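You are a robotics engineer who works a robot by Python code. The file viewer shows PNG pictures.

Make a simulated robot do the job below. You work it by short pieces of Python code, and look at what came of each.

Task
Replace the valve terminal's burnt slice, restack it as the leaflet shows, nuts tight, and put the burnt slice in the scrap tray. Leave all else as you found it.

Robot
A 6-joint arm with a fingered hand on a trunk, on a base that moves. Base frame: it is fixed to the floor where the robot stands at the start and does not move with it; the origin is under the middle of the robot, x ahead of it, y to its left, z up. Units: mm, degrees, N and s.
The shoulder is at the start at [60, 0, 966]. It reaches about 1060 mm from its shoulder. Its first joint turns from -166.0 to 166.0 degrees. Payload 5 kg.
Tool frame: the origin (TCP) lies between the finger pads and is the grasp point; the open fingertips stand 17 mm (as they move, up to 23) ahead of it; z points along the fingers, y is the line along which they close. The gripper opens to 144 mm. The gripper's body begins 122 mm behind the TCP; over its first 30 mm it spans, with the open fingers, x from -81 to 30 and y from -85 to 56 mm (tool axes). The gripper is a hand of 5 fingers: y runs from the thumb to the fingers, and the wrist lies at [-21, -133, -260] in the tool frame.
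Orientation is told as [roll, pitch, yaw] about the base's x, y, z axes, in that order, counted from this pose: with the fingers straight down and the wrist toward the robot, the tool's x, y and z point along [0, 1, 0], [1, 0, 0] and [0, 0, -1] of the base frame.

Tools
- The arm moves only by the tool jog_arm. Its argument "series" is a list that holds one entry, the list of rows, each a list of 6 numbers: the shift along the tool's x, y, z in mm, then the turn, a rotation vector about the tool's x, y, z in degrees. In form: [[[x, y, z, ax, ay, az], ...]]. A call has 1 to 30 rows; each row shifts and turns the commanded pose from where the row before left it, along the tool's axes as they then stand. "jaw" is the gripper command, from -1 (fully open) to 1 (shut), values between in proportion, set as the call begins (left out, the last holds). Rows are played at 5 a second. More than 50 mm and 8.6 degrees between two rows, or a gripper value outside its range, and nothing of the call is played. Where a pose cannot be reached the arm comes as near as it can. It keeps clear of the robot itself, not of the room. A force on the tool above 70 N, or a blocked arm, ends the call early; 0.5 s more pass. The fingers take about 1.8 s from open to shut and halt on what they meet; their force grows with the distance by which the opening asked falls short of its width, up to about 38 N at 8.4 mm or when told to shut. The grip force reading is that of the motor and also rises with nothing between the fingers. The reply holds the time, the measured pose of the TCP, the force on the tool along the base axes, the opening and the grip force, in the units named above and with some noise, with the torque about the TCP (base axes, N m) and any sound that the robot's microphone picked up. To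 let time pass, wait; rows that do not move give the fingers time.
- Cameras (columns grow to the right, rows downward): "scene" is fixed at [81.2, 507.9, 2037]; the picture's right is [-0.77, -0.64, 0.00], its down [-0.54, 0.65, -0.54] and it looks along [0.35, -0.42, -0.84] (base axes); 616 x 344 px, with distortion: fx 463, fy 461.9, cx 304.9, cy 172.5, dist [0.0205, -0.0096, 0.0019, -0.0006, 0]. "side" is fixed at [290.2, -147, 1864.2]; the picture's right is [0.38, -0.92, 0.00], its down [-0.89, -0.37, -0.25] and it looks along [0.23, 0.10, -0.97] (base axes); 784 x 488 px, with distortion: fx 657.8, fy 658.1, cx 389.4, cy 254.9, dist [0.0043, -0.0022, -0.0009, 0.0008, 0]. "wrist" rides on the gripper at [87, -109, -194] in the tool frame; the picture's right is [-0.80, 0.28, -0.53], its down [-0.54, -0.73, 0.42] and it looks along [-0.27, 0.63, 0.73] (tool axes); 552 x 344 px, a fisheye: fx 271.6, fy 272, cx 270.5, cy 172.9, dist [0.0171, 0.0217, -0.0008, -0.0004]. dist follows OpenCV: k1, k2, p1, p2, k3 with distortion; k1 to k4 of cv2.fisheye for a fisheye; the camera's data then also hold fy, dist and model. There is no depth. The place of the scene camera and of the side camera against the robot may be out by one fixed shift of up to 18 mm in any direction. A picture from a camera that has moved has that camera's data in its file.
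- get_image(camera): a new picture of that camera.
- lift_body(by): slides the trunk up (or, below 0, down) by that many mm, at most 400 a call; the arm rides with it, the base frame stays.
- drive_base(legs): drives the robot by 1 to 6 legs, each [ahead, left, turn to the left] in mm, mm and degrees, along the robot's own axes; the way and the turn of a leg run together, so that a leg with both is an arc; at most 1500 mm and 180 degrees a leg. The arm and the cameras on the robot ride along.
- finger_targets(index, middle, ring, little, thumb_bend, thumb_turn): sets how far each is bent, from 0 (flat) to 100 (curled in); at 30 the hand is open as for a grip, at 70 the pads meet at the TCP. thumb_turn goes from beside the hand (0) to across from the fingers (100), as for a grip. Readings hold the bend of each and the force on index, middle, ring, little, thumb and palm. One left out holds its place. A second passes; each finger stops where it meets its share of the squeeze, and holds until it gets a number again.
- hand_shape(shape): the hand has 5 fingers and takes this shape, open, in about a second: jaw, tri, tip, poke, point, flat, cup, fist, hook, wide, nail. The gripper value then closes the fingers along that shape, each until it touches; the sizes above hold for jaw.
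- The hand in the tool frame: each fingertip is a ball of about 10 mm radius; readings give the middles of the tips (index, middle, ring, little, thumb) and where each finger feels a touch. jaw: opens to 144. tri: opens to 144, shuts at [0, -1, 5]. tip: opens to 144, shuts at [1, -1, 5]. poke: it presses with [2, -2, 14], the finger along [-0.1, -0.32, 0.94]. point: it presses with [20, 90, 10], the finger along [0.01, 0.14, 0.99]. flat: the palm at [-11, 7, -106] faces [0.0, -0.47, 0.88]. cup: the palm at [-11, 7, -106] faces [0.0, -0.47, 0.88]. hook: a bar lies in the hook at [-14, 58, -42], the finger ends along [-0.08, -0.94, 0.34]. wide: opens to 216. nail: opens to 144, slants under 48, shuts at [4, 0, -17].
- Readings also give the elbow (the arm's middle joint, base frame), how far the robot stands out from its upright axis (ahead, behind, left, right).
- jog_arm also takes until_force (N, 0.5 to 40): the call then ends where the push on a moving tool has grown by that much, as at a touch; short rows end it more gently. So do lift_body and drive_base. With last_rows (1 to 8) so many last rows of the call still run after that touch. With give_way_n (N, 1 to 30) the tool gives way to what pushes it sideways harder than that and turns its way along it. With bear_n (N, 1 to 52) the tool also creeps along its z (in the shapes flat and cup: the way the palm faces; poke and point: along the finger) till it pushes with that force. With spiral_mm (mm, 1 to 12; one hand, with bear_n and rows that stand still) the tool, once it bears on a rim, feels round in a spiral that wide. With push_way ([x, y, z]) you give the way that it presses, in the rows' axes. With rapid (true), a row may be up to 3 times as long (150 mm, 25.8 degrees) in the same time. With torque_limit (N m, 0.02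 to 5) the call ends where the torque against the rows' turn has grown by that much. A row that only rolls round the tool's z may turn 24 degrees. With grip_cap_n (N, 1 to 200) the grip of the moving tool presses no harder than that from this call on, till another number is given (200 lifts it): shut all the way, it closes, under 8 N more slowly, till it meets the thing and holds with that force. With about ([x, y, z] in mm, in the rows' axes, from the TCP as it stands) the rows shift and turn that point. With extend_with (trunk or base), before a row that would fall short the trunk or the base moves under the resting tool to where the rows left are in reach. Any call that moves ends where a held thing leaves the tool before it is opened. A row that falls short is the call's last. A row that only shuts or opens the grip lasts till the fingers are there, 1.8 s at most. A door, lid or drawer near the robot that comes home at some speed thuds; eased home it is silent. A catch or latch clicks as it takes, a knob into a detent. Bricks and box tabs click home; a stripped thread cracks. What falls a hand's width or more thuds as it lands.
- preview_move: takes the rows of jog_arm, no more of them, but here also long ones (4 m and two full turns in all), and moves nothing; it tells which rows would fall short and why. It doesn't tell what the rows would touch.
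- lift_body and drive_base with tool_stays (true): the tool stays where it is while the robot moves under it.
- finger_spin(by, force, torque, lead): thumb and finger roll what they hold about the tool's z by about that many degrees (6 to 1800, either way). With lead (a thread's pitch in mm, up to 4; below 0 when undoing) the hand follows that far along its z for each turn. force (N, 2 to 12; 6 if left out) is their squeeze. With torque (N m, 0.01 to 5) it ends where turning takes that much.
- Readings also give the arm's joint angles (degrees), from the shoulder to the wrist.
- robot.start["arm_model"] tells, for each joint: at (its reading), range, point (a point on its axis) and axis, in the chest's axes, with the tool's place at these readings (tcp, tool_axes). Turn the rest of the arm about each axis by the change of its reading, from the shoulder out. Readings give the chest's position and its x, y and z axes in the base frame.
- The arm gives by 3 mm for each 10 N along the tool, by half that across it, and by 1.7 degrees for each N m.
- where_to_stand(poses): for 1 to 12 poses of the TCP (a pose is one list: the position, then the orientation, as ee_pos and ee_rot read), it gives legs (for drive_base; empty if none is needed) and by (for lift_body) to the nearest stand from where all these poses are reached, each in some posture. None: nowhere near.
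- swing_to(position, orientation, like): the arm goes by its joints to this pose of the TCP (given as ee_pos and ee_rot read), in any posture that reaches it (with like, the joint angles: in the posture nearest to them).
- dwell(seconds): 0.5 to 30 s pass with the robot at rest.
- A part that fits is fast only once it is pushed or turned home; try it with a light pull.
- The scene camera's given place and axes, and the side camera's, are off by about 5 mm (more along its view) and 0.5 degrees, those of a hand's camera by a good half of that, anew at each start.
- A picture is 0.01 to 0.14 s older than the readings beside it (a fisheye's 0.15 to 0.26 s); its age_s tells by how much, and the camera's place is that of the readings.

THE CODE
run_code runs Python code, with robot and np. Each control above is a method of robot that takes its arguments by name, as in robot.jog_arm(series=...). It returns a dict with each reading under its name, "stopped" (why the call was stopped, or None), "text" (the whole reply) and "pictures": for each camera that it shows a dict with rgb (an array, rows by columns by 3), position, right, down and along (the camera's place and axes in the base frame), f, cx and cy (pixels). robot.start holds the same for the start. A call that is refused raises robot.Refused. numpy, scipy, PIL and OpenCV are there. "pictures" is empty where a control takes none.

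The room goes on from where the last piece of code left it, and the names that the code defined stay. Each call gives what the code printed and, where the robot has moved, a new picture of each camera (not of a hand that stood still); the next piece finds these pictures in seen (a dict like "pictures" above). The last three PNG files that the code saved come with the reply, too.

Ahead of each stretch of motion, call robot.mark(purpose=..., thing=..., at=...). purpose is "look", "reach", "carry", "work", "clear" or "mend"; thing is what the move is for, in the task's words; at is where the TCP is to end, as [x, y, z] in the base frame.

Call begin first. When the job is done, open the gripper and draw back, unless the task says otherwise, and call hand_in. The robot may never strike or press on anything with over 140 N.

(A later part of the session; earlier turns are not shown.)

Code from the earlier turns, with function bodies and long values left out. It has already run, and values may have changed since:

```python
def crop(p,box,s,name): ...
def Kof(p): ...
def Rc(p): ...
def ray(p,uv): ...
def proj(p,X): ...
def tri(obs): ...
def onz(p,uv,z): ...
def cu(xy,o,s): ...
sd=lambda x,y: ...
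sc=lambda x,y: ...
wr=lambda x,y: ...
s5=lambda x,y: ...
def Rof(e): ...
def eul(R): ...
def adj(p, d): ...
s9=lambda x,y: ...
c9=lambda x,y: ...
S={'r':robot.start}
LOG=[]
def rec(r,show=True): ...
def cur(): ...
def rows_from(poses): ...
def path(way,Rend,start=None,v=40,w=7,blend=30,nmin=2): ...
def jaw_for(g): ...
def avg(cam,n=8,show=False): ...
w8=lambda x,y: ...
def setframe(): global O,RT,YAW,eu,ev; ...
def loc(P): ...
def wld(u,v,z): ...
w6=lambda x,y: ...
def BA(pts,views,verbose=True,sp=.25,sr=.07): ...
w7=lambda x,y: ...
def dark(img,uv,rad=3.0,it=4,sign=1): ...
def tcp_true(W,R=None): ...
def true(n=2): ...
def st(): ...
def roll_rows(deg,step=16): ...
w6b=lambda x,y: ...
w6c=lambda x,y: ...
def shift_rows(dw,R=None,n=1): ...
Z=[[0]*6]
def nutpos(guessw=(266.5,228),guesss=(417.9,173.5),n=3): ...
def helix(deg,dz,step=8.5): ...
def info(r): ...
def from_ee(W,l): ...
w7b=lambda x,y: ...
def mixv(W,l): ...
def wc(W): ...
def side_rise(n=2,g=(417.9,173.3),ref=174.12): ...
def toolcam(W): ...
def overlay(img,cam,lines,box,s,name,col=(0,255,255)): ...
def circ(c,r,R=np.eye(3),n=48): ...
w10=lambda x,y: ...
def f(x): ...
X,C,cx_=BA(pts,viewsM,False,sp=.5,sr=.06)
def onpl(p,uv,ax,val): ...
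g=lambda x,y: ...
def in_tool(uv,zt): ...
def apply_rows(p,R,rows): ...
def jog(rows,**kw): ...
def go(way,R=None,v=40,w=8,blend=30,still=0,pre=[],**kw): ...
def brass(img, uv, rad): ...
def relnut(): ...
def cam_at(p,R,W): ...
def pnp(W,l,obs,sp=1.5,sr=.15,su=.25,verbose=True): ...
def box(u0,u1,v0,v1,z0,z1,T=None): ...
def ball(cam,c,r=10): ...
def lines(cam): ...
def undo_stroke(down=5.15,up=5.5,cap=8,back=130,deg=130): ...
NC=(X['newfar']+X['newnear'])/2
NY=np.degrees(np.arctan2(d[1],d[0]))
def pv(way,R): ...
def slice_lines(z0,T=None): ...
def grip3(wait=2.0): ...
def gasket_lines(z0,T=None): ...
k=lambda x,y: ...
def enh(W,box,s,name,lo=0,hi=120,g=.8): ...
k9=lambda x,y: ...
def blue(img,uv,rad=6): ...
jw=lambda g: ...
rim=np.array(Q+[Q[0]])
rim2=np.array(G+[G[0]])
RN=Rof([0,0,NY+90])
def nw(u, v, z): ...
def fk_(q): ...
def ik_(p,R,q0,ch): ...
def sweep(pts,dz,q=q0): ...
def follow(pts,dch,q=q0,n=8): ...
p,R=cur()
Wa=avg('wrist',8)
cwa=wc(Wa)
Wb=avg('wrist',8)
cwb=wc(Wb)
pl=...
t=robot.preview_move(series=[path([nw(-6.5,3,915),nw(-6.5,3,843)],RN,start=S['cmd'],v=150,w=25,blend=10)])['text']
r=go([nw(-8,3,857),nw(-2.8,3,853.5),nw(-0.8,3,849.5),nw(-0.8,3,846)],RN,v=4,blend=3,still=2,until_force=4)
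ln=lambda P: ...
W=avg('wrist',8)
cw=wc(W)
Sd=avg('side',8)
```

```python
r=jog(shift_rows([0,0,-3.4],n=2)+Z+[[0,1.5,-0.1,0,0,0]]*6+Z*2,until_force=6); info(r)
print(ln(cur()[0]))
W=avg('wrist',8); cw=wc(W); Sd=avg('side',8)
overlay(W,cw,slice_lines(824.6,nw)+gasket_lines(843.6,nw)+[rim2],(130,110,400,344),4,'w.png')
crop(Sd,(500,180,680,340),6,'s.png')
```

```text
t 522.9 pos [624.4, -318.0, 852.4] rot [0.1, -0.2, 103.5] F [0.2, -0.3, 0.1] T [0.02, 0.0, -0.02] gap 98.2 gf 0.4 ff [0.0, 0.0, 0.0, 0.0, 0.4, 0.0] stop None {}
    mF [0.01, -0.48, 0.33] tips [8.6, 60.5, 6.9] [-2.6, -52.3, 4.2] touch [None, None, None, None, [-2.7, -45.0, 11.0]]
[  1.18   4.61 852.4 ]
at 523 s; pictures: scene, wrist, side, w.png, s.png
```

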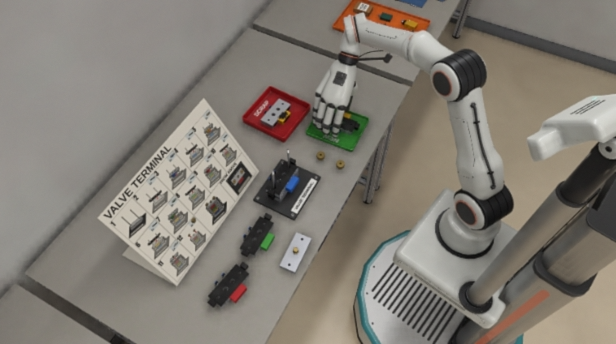

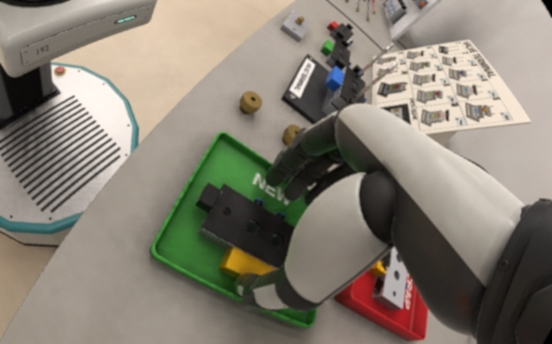

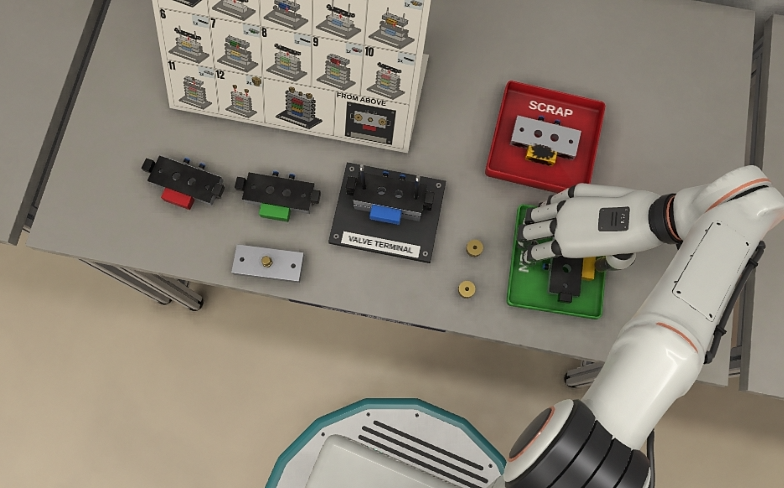

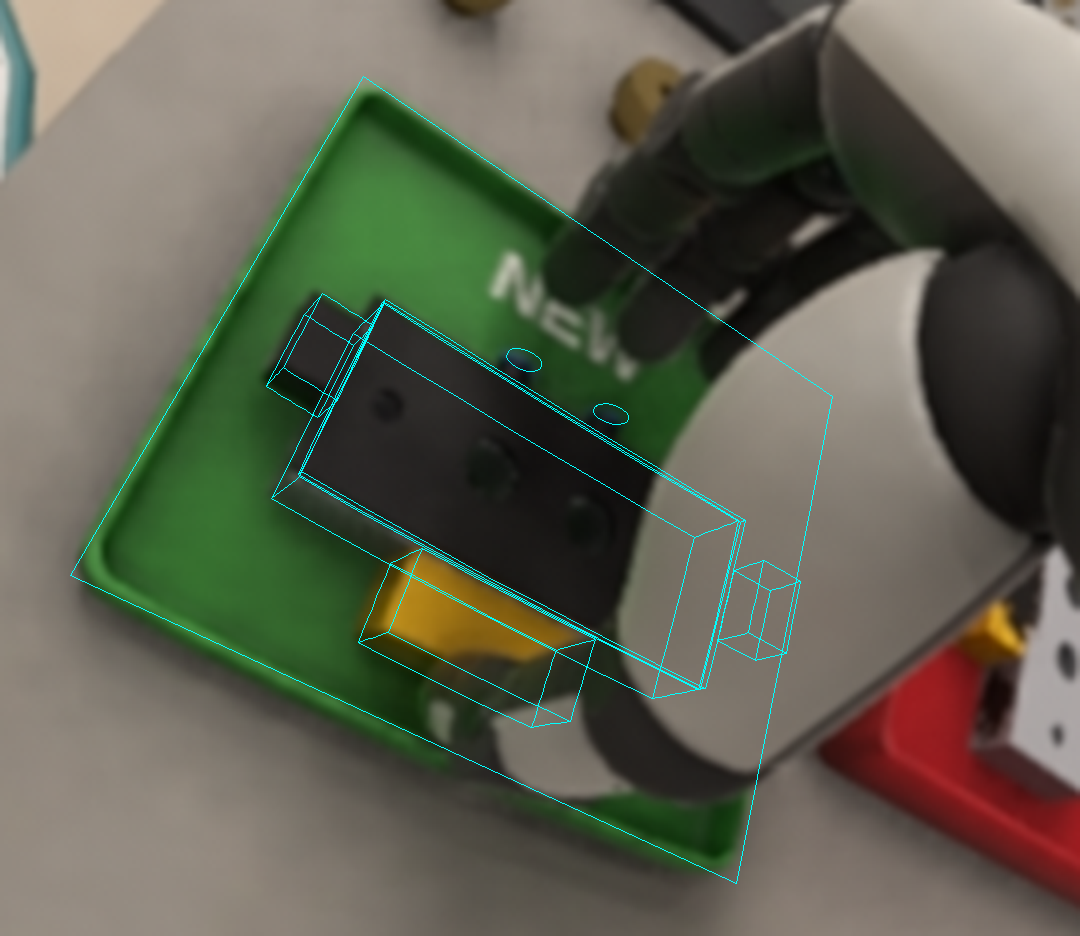

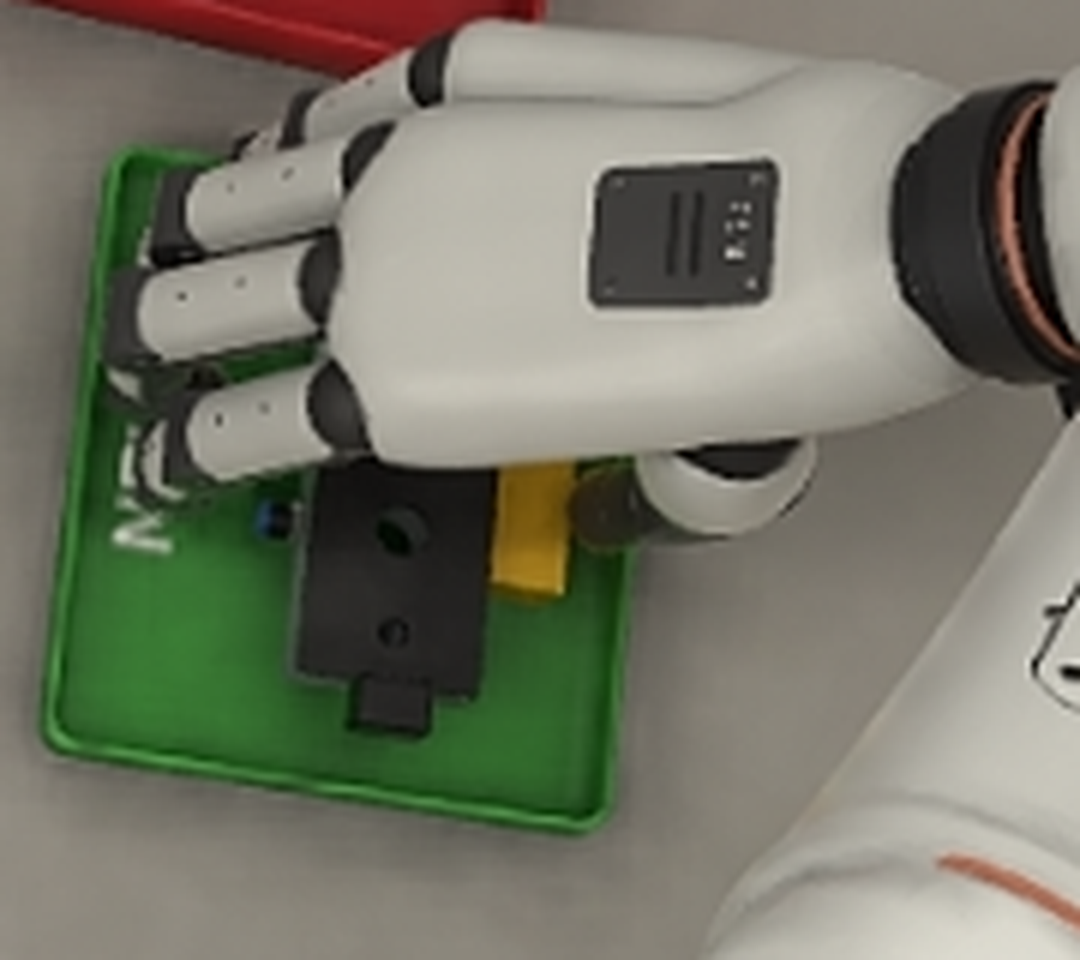

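```python
robot.mark(purpose='mend',thing='new slice',at=list(map(float,nw(0,3,849))))
r=go(nw(-3.5,3,853.5),RN,v=3)
r=jog(Z*4,jaw=jw(92)); info(r); print(r['fingertips'],r['shape'],ln(cur()[0]))
W=avg('wrist',8); cw=wc(W); Sd=avg('side',8)
overlay(W,cw,slice_lines(824.6,nw)+gasket_lines(843.6,nw)+[rim2],(130,110,400,344),4,'w.png')
crop(Sd,(500,180,680,340),6,'s.png')
```

```text
t 524.2 pos [627.0, -321.9, 854.1] rot [-0.1, 0.2, 103.5] F [-0.2, -0.5, 0.3] T [0.04, -0.01, -0.03] gap 97.9 gf 0.0 ff [0.0, 0.0, 0.1, 0.1, 0.1, 0.0] stop None {}
t 525.1 pos [626.9, -321.9, 854.0] rot [-0.1, 0.2, 103.5] F [0.9, -0.9, -0.4] T [0.0, 0.0, -0.03] gap 92.1 gf 0.1 ff [0.0, 0.1, 0.0, 0.0, 0.0, 0.1] stop None {}
    mF [0.14, 0.33, -0.02] tips [8.7, 55.2, 6.5] [0.2, -57.0, 3.8] touch None
[[8.7, 55.2, 6.5], [-15.0, 56.4, 6.0], [-38.9, 57.8, 0.2], [-60.4, 59.6, -18.4], [0.2, -57.0, 3.8]] wide [ -3.19   3.1  854.  ]
at 525 s; pictures: scene, wrist, side, w.png, s.png
```

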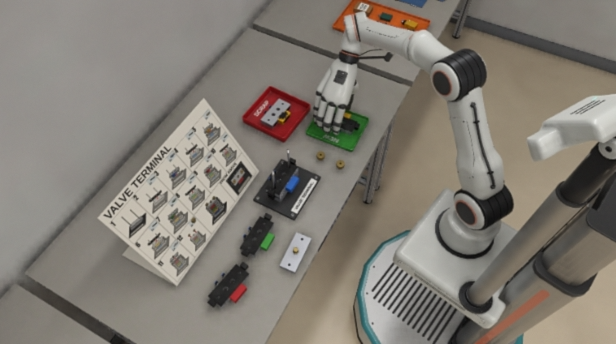

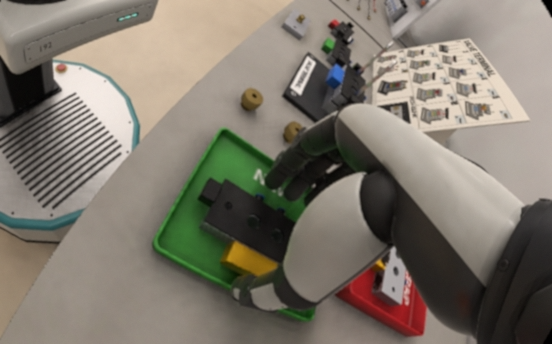

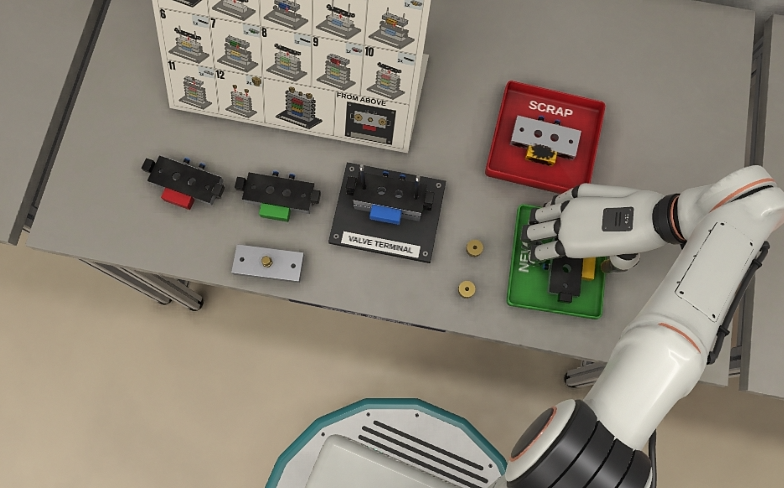

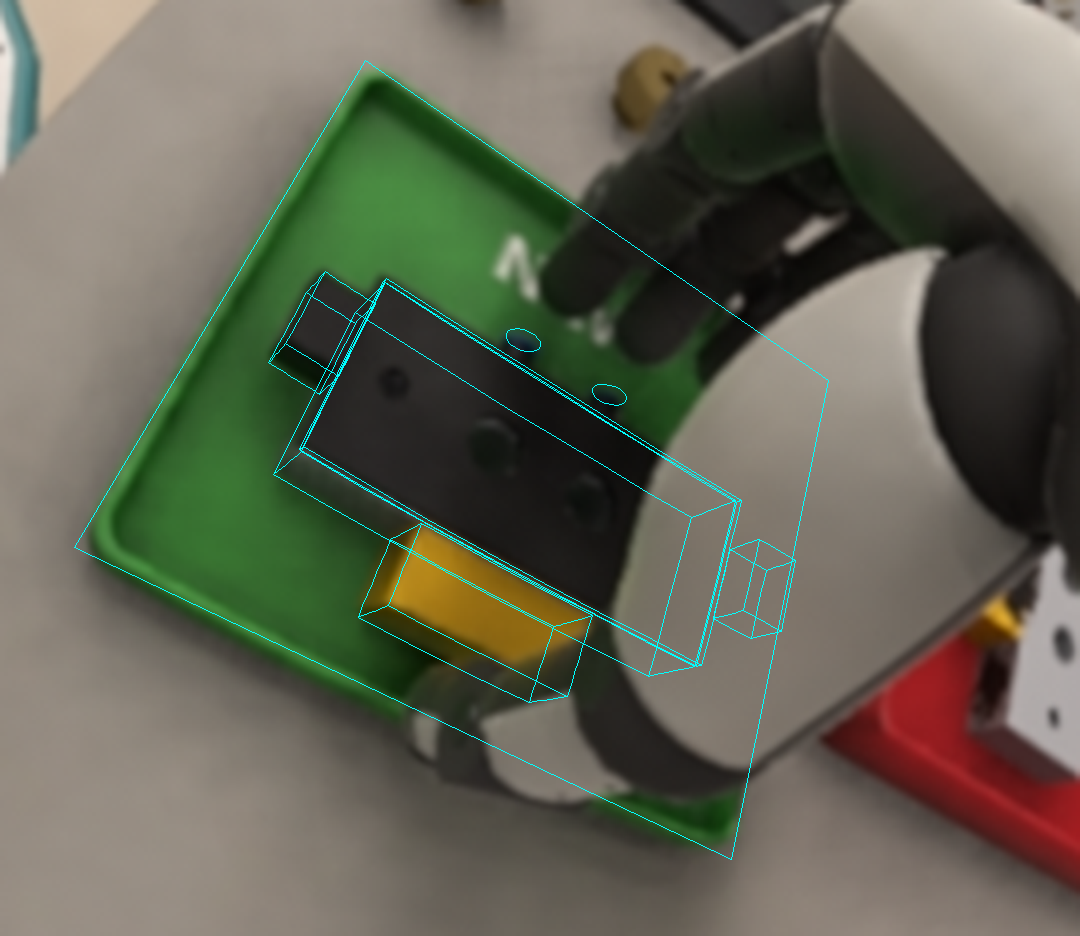

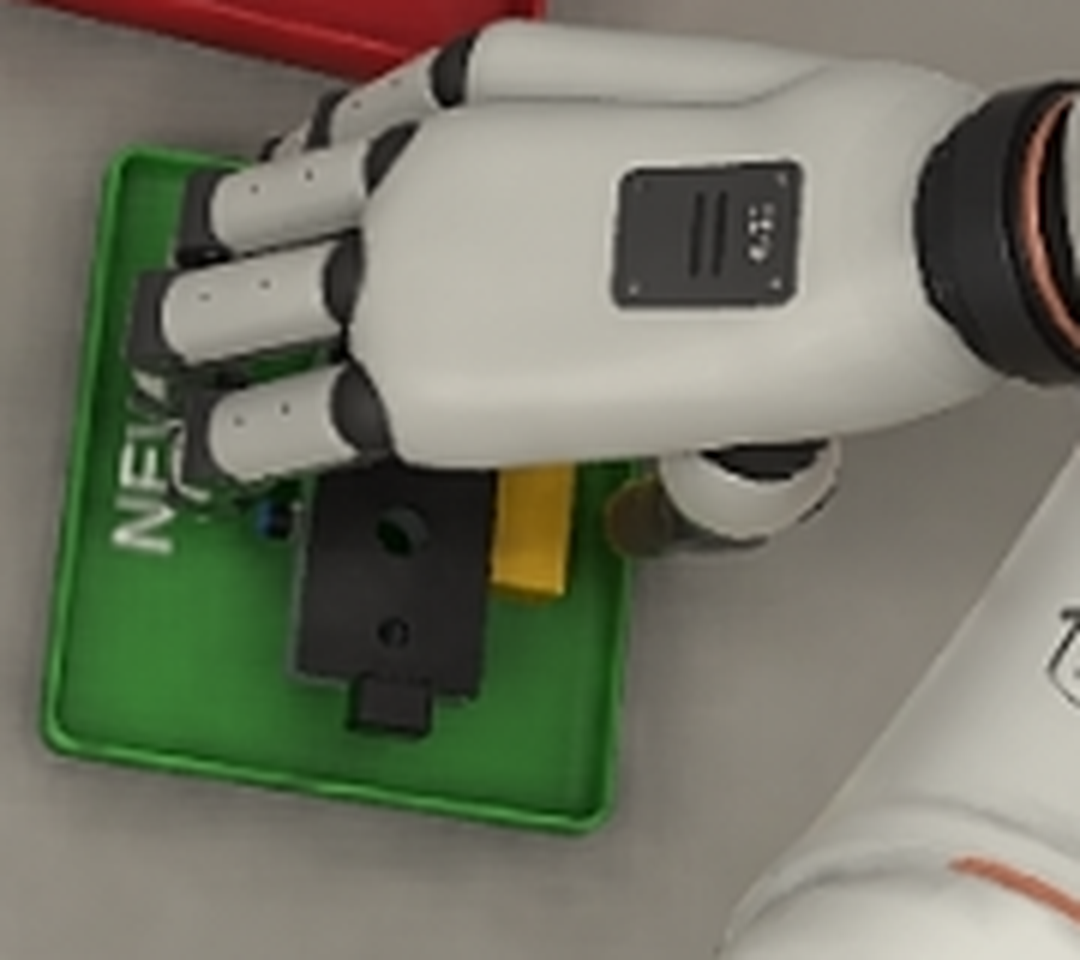

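```python
r=go([nw(2.2,3,851),nw(2.2,3,845.5)],RN,v=2.5,blend=2,still=2,until_force=3); info(r); print(ln(cur()[0]))
Sd=avg('side',8); crop(Sd,(500,180,680,340),6,'s.png')
```

```text
t 526.9 pos [625.2, -317.0, 853.5] rot [-0.1, 0.3, 103.5] F [-0.4, 0.1, 0.4] T [-0.05, 0.01, 0.0] gap 92.2 gf 0.0 ff [0.0, 0.0, 0.0, 0.0, 0.7, 0.1] stop stopped in row 6: the force on the tool changed by as much as was asked; the commanded pose now lies on the row's line, as far along as the tool got {}
    mF None tips [8.7, 55.2, 6.5] [-0.4, -57.9, 3.6] touch [None, None, None, None, [1.0, -64.0, 15.5]]
[  1.97   3.6  853.5 ]
at 527 s; pictures: scene, wrist, side, s.png
```

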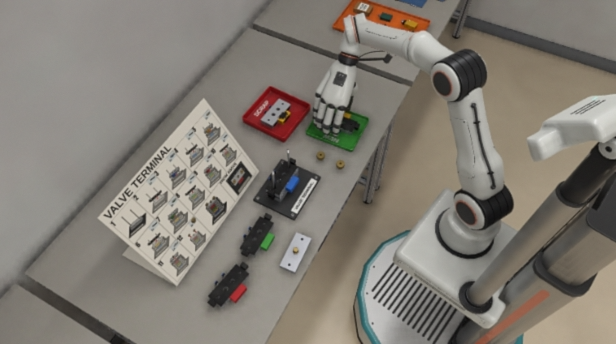

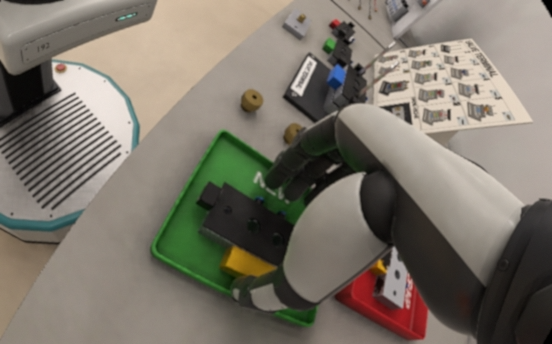

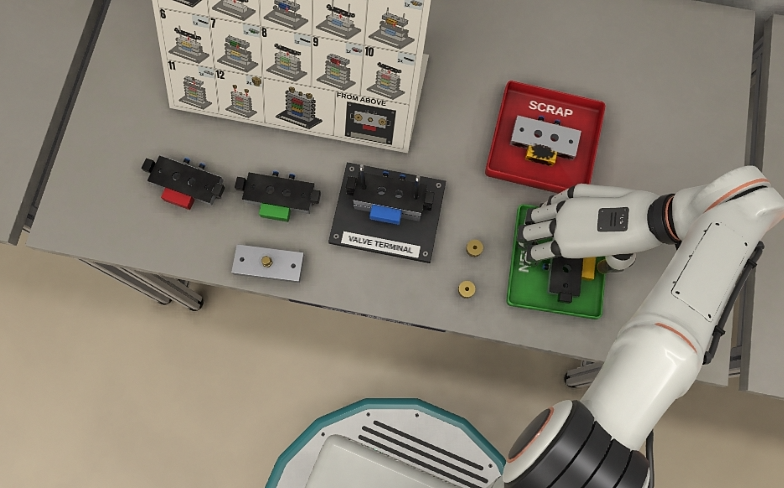

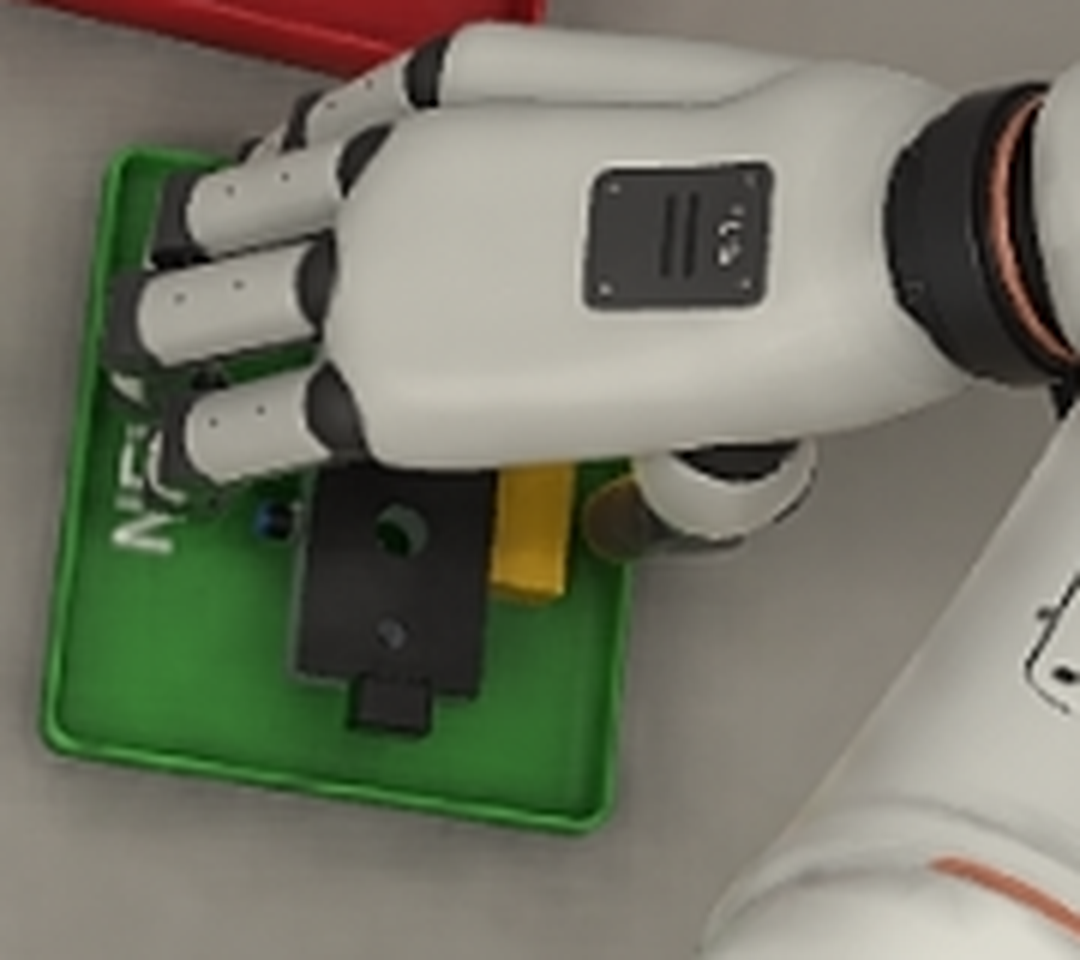

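```python
robot.mark(purpose='work',thing='new slice (slide it off the tray rim)',at=list(map(float,nw(13.5,3,852))))
S['cmd']=cur()
r=jog([[0,-0.5,0,0,0,0]]+Z+[[0,0,1.5,0,0,0]]+[[0,1.5,0,0,0,0]]*8+Z*2,jaw=jw(85),until_force=6); info(r); print(ln(cur()[0]))
W=avg('wrist',8); cw=wc(W); Sd=avg('side',8)
overlay(W,cw,slice_lines(824.6,nw)+gasket_lines(843.6,nw)+[rim2],(130,110,400,344),4,'w.png')
crop(Sd,(500,180,680,340),6,'s.png')
```

```text
t 530.6 pos [623.1, -305.1, 850.3] rot [-0.1, 0.2, 103.5] F [0.9, -0.6, -0.2] T [-0.02, -0.01, -0.01] gap 85.1 gf 0.1 ff [0.1, 0.0, 0.0, 0.0, 0.5, 0.0] stop None {}
    mF [0.56, -0.1, -0.07] tips [9.1, 53.7, 6.0] [0.0, -53.4, 4.7] touch [None, None, None, None, [0.0, -45.2, 9.6]]
[ 14.03   2.85 850.3 ]
at 531 s; pictures: scene, wrist, side, w.png, s.png
```

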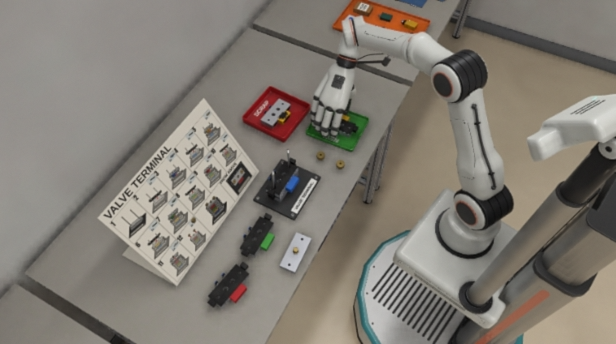

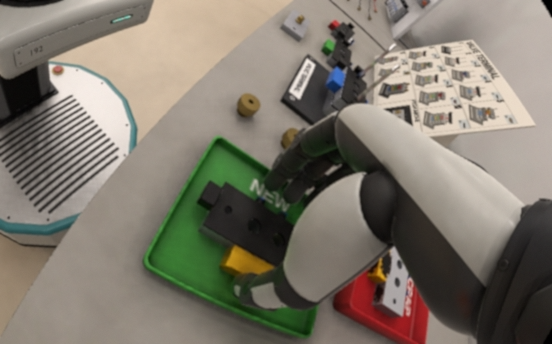

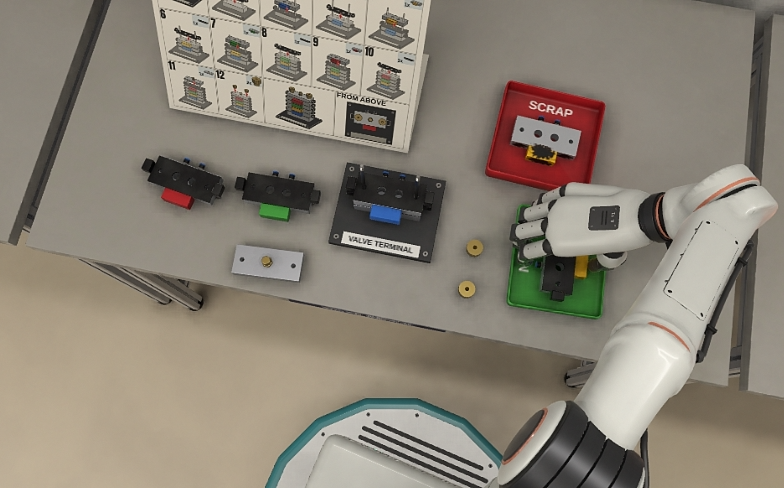

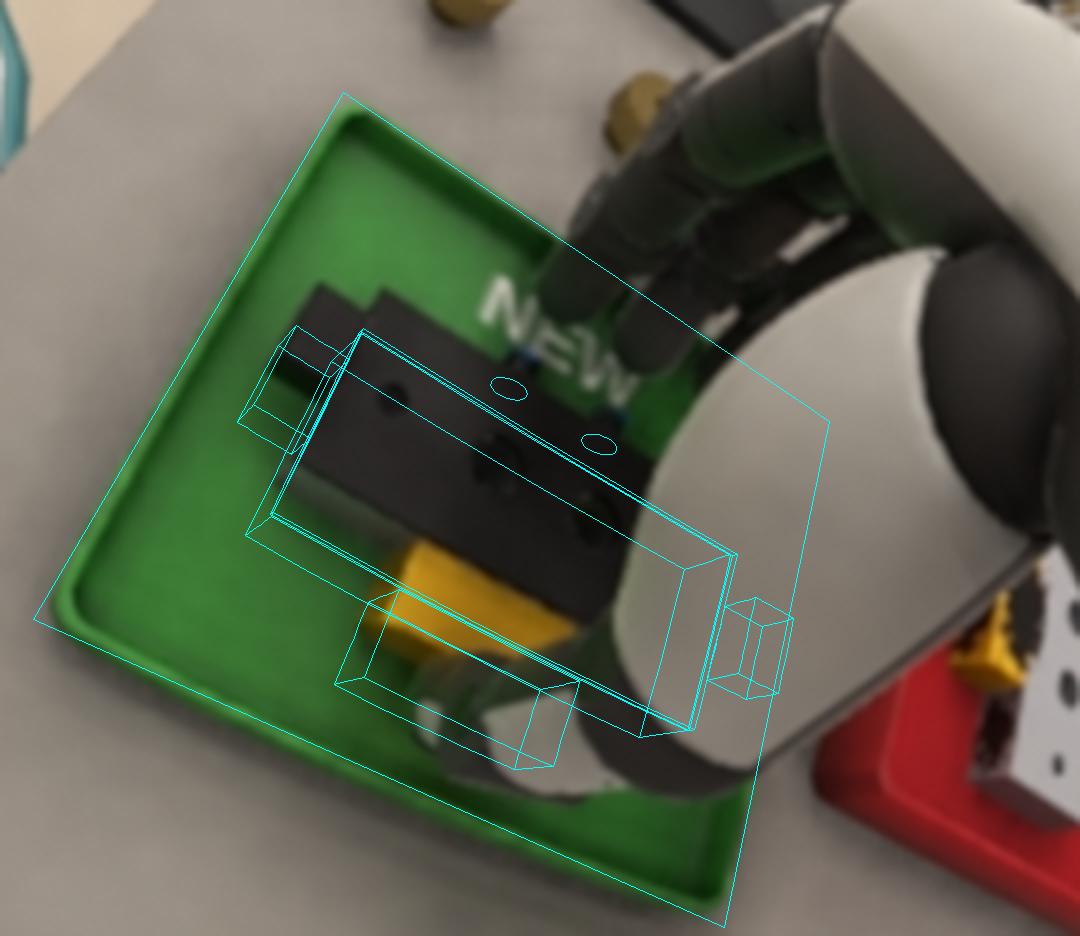

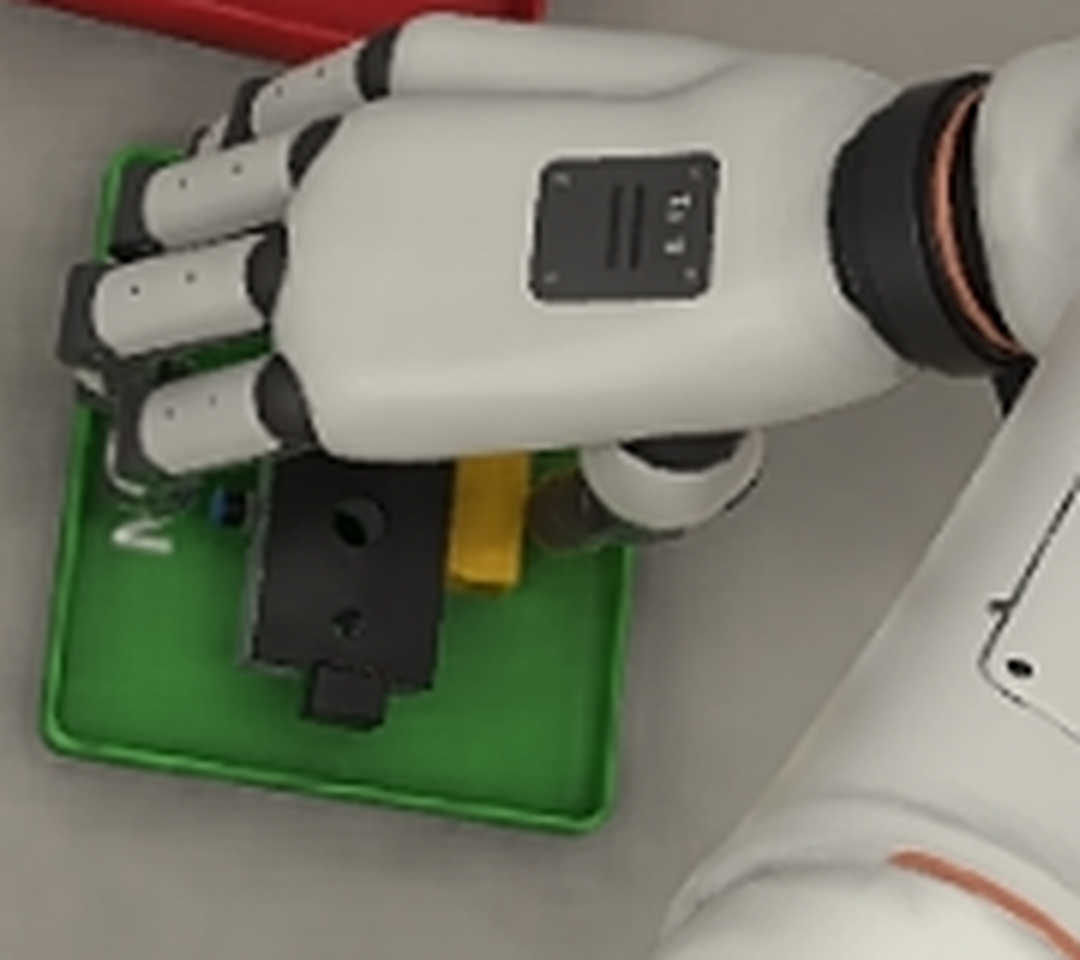

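```python
for uv in [(384,287),(420,541),(575,626)]: print(ln(onz(cw,cu(uv,(130,110),4),845.6)))
for uv in [(253,657),(431,690),(360,522),(347,624)]: print('side',ln(onz(C['side'],cu(uv,(500,180),6),845.6)))
for uv in [(300,672),(476,700),(403,531),(394,633)]: print('side before',ln(onz(C['side'],cu(uv,(500,180),6),845.6)))
def mkT(c,yaw):
    R=Rof([0,0,yaw])
    def T(u,v,z):
        q=np.array([c[0],c[1],0.])+R@[v,u,0]; return np.array([q[0],q[1],z])
    return T
T2=mkT(nw(12,0,0),NY+90-0.7)
W2=dict(W); W2['rgb']=(np.clip(W['rgb']/130.,0,1)**.8*255).astype(np.uint8)
overlay(W2,cw,slice_lines(824.6,T2)+gasket_lines(843.6,T2),(180,160,320,300),8,'w.png')
```

```text
[ 35.99  55.09 845.6 ]
[-13.34  24.36 845.6 ]
[-13.72 -16.56 845.6 ]
side [ 35.92  54.63 845.6 ]
side [-10.96  55.97 845.6 ]
side [ 11.76  13.85 845.6 ]
side [ 12.45  41.88 845.6 ]
side before [ 23.35  56.66 845.6 ]
side before [-22.82  56.75 845.6 ]
side before [  0.31  14.47 845.6 ]
side before [  0.04  42.32 845.6 ]
at 531 s; pictures: w.png
```

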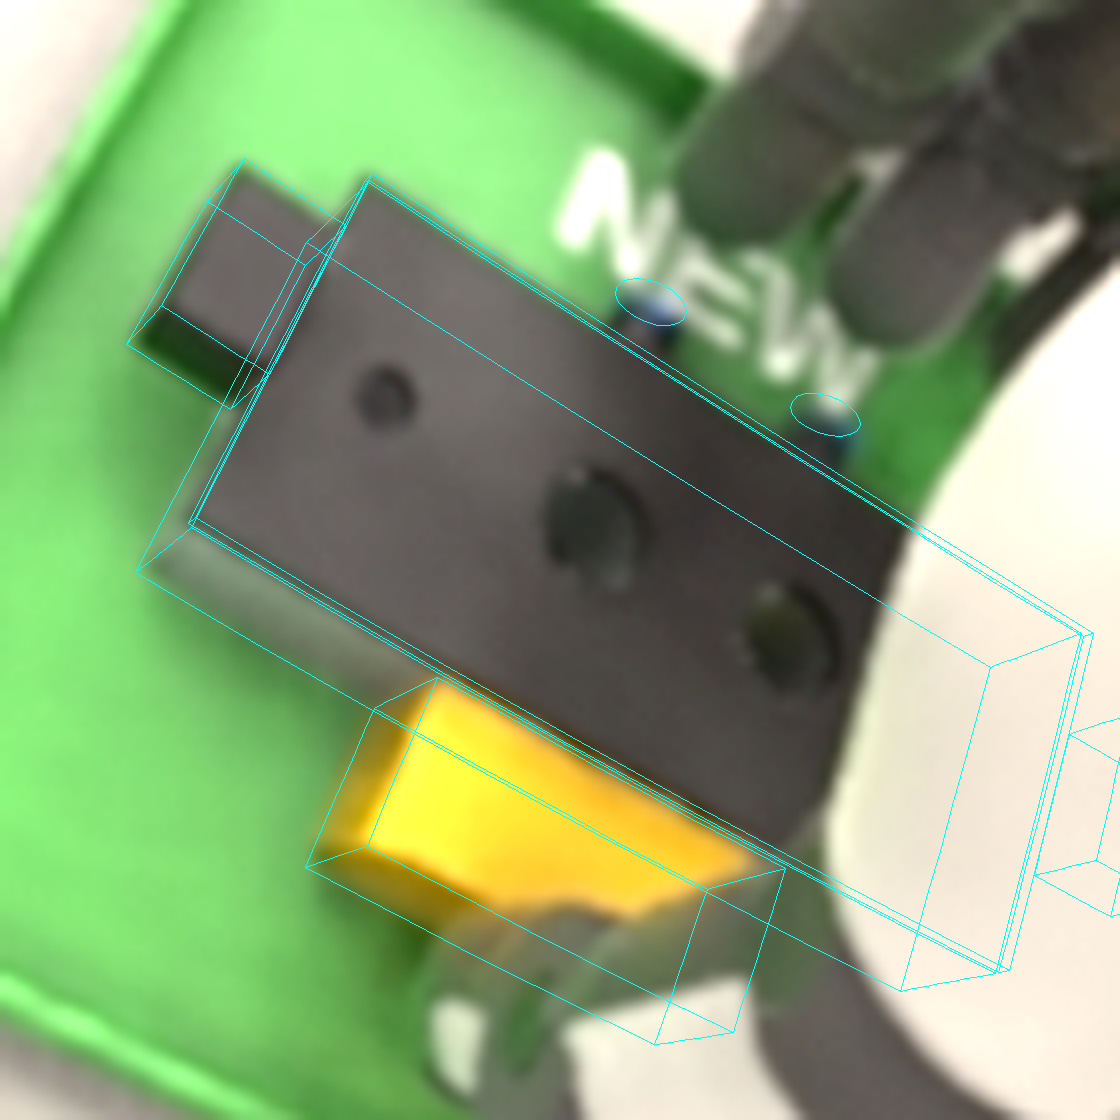

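```python
RN2=Rof([0,0,NY+90-0.8]); T2=mkT(nw(12,0,0),NY+90-0.8)
robot.mark(purpose='reach',thing='new slice',at=list(map(float,T2(-3.5,3,844))))
r=go([T2(-3.5,3,850.5),T2(-3.5,3,844)],RN2,v=3,blend=2,still=2,until_force=4,grip_cap_n=12); info(r); print(ln(cur()[0]))
if not r['stopped']:
    r=grip3(); print(ln(cur()[0]))
W=avg('wrist',8); cw=wc(W)
W2=dict(W); W2['rgb']=(np.clip(W['rgb']/130.,0,1)**.8*255).astype(np.uint8)
overlay(W2,cw,slice_lines(824.6,T2)+gasket_lines(843.6,T2),(180,160,320,300),8,'w.png')
```

```text
t 532.6 pos [625.9, -310.5, 841.4] rot [-0.1, 0.2, 103.0] F [-0.2, 0.3, 0.5] T [-0.03, 0.01, -0.02] gap 84.6 gf 0.1 ff [0.0, 0.1, 0.2, 0.1, 0.0, 0.0] stop None {}
    mF [0.0, 0.49, 0.13] tips [9.1, 53.7, 6.0] [0.0, -53.4, 4.7] touch None
[  8.12   1.39 841.4 ]
t 533.8 pos [625.1, -310.6, 843.6] rot [-0.3, -0.3, 103.0] F [1.9, -2.1, 4.9] T [0.24, -0.05, -0.05] gap 83.5 gf 9.0 ff [2.3, 7.3, 0.1, 0.0, 8.0, 0.0] stop None {}
t 535.8 pos [625.1, -310.6, 843.6] rot [-0.4, -0.4, 103.0] F [0.0, -0.9, 4.9] T [0.22, -0.01, 0.01] gap 83.5 gf 8.7 ff [2.5, 7.0, 0.0, 0.0, 8.1, 0.0] stop None {}
    mF [0.38, -1.27, 5.06] tips [14.3, 52.9, 7.7] [-1.7, -44.7, 4.6] touch [[14.1, 45.7, 7.8], [-17.1, 48.6, 11.9], None, None, [-1.8, -35.5, 4.6]]
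    TCP [ -47.29 -290.76  843.6 ] touches [array([ -62.62, -245.42,  836.02]), array([ -31.49, -241.62,  832.16]), array([ -44.45, -326.16,  838.76])]
[  8.21   2.2  843.6 ]
at 536 s; pictures: scene, wrist, side, w.png
```

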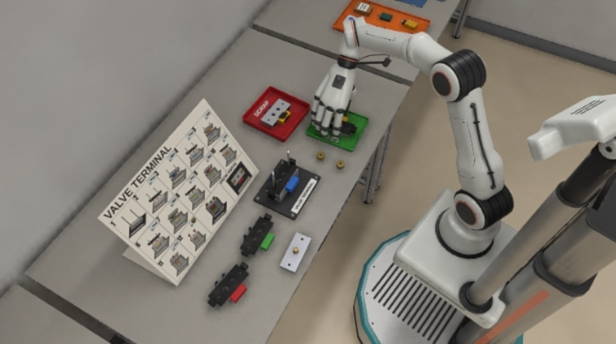

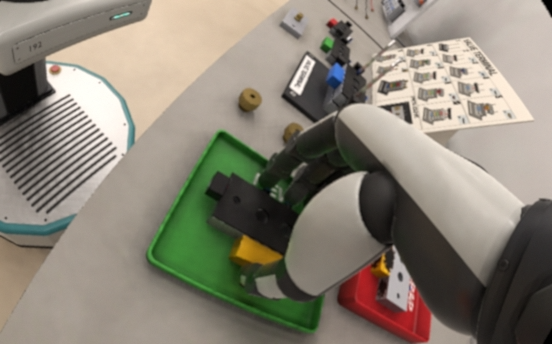

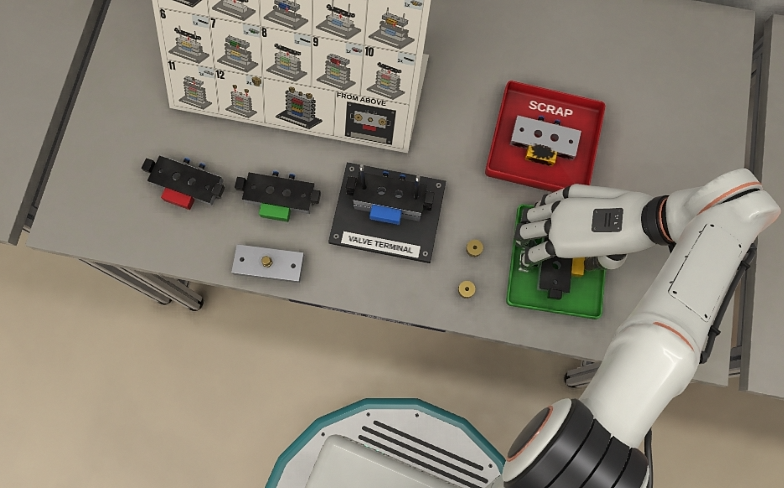

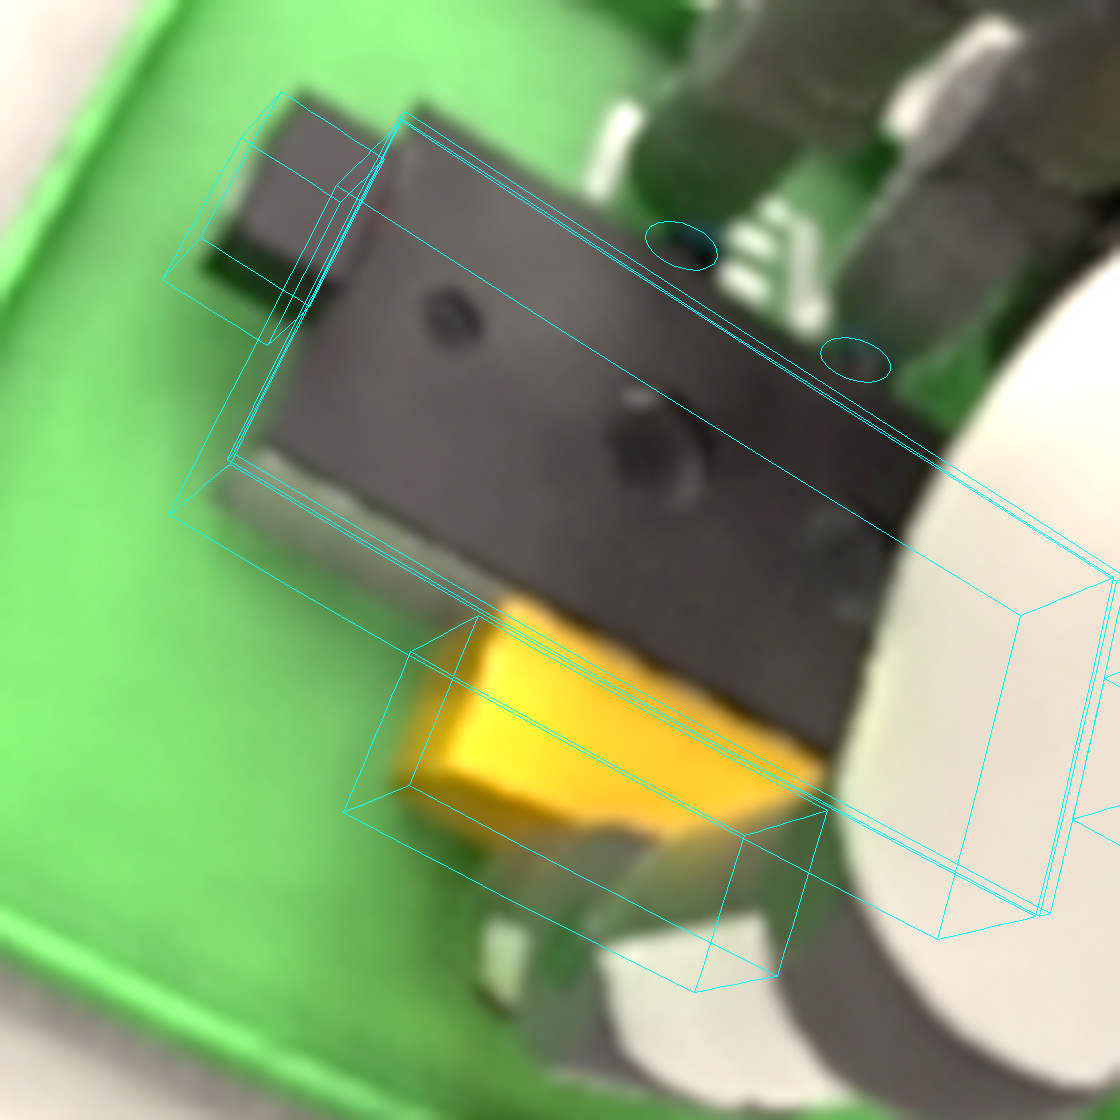

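```python
W=avg('wrist',24); cw=wc(W); Sd=avg('side',16); Sc=avg('scene',12)
enh(W,(190,160,310,280),9,'w.png',0,150,.8)
enh(Sd,(520,225,620,315),10,'s.png',0,170,.8)
enh(Sc,(300,90,375,155),12,'c.png',0,200,.8)
```

```text
at 536 s; pictures: w.png, s.png, c.png
```

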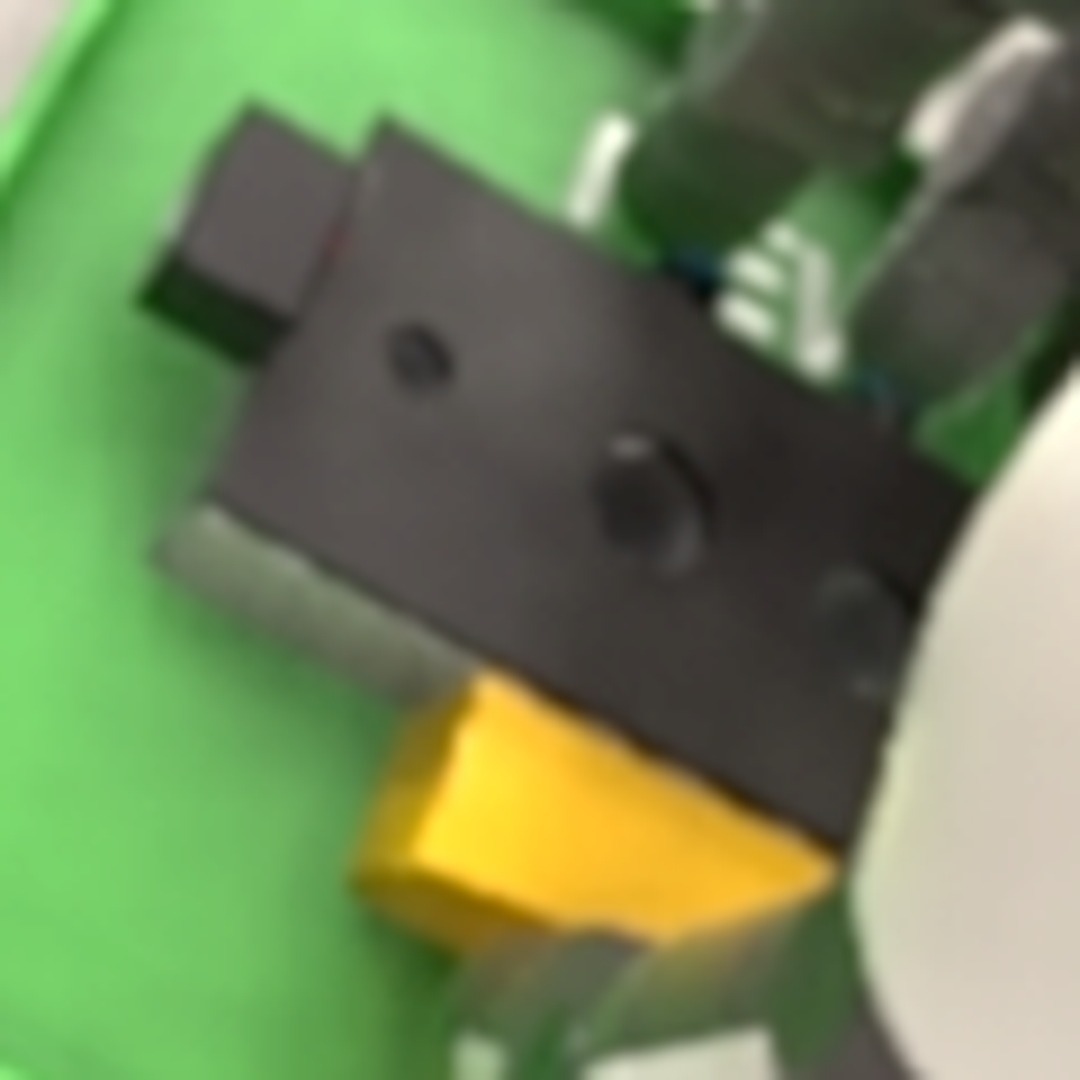

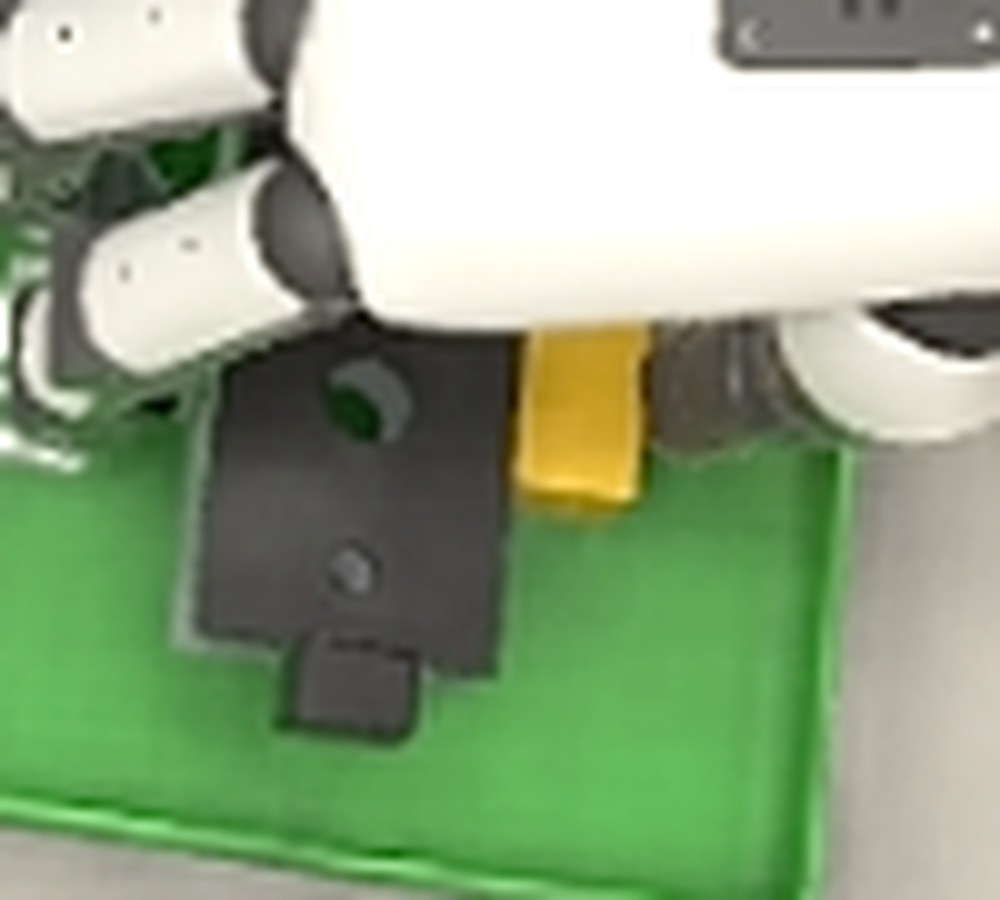

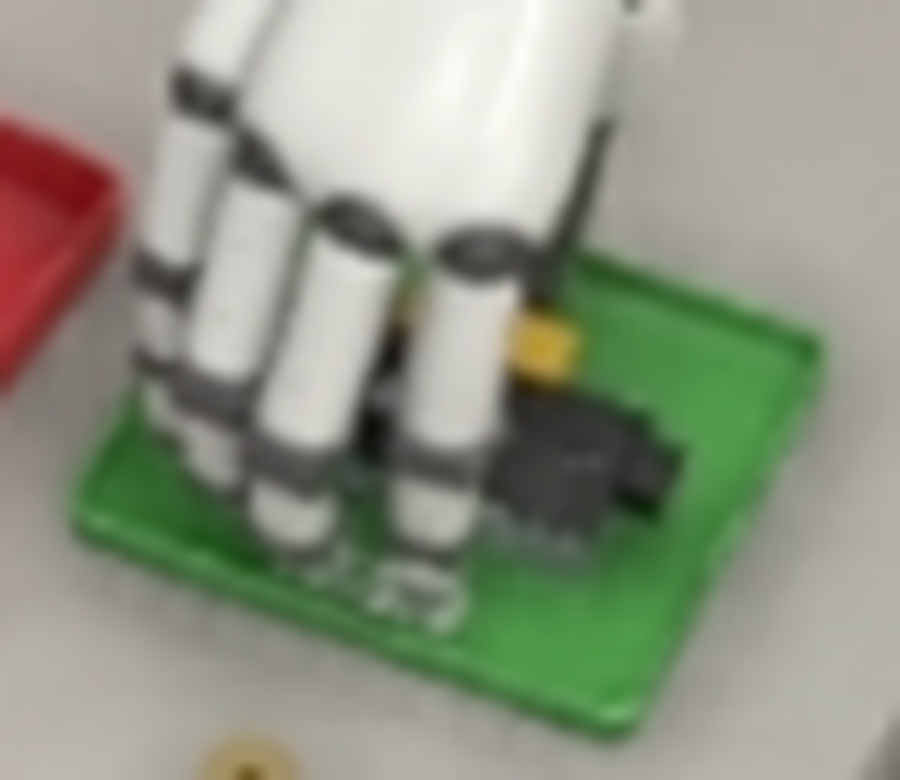

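```python
robot.mark(purpose='carry',thing='new slice with its gasket',at=list(map(float,wld(-4,3,1000))))
S['cmd']=cur()
r=jog(shift_rows([0,0,-0.01],n=1)+shift_rows([0,0,8],n=4)+shift_rows([0,0,24],n=4)+Z*4); info(r); print(r['fingertips'])
W=avg('wrist',24); cw=wc(W); Sd=avg('side',16)
enh(W,(190,160,310,280),9,'w.png',0,150,.8)
enh(Sd,(520,215,620,305),10,'s.png',0,170,.8)
```

```text
t 538.5 pos [626.1, -311.2, 873.9] rot [0.0, -0.1, 103.0] F [-0.2, 0.4, -1.1] T [-0.03, 0.01, -0.02] gap 83.1 gf 7.0 ff [3.0, 4.2, 0.0, 0.0, 7.2, 0.1] stop None {}
    mF [-0.07, -0.13, -1.69] tips [14.3, 52.9, 7.7] [-3.1, -43.0, 5.0] touch [[12.7, 45.0, 10.2], [-19.4, 45.0, 9.1], None, None, [-2.3, -33.8, 5.6]]
[[14.3, 52.9, 7.7], [-19.2, 53.7, 9.2], [-39.5, 53.4, 0.0], [-60.3, 55.7, -18.0], [-3.1, -43.0, 5.0]]
at 539 s; pictures: scene, wrist, side, w.png, s.png
```

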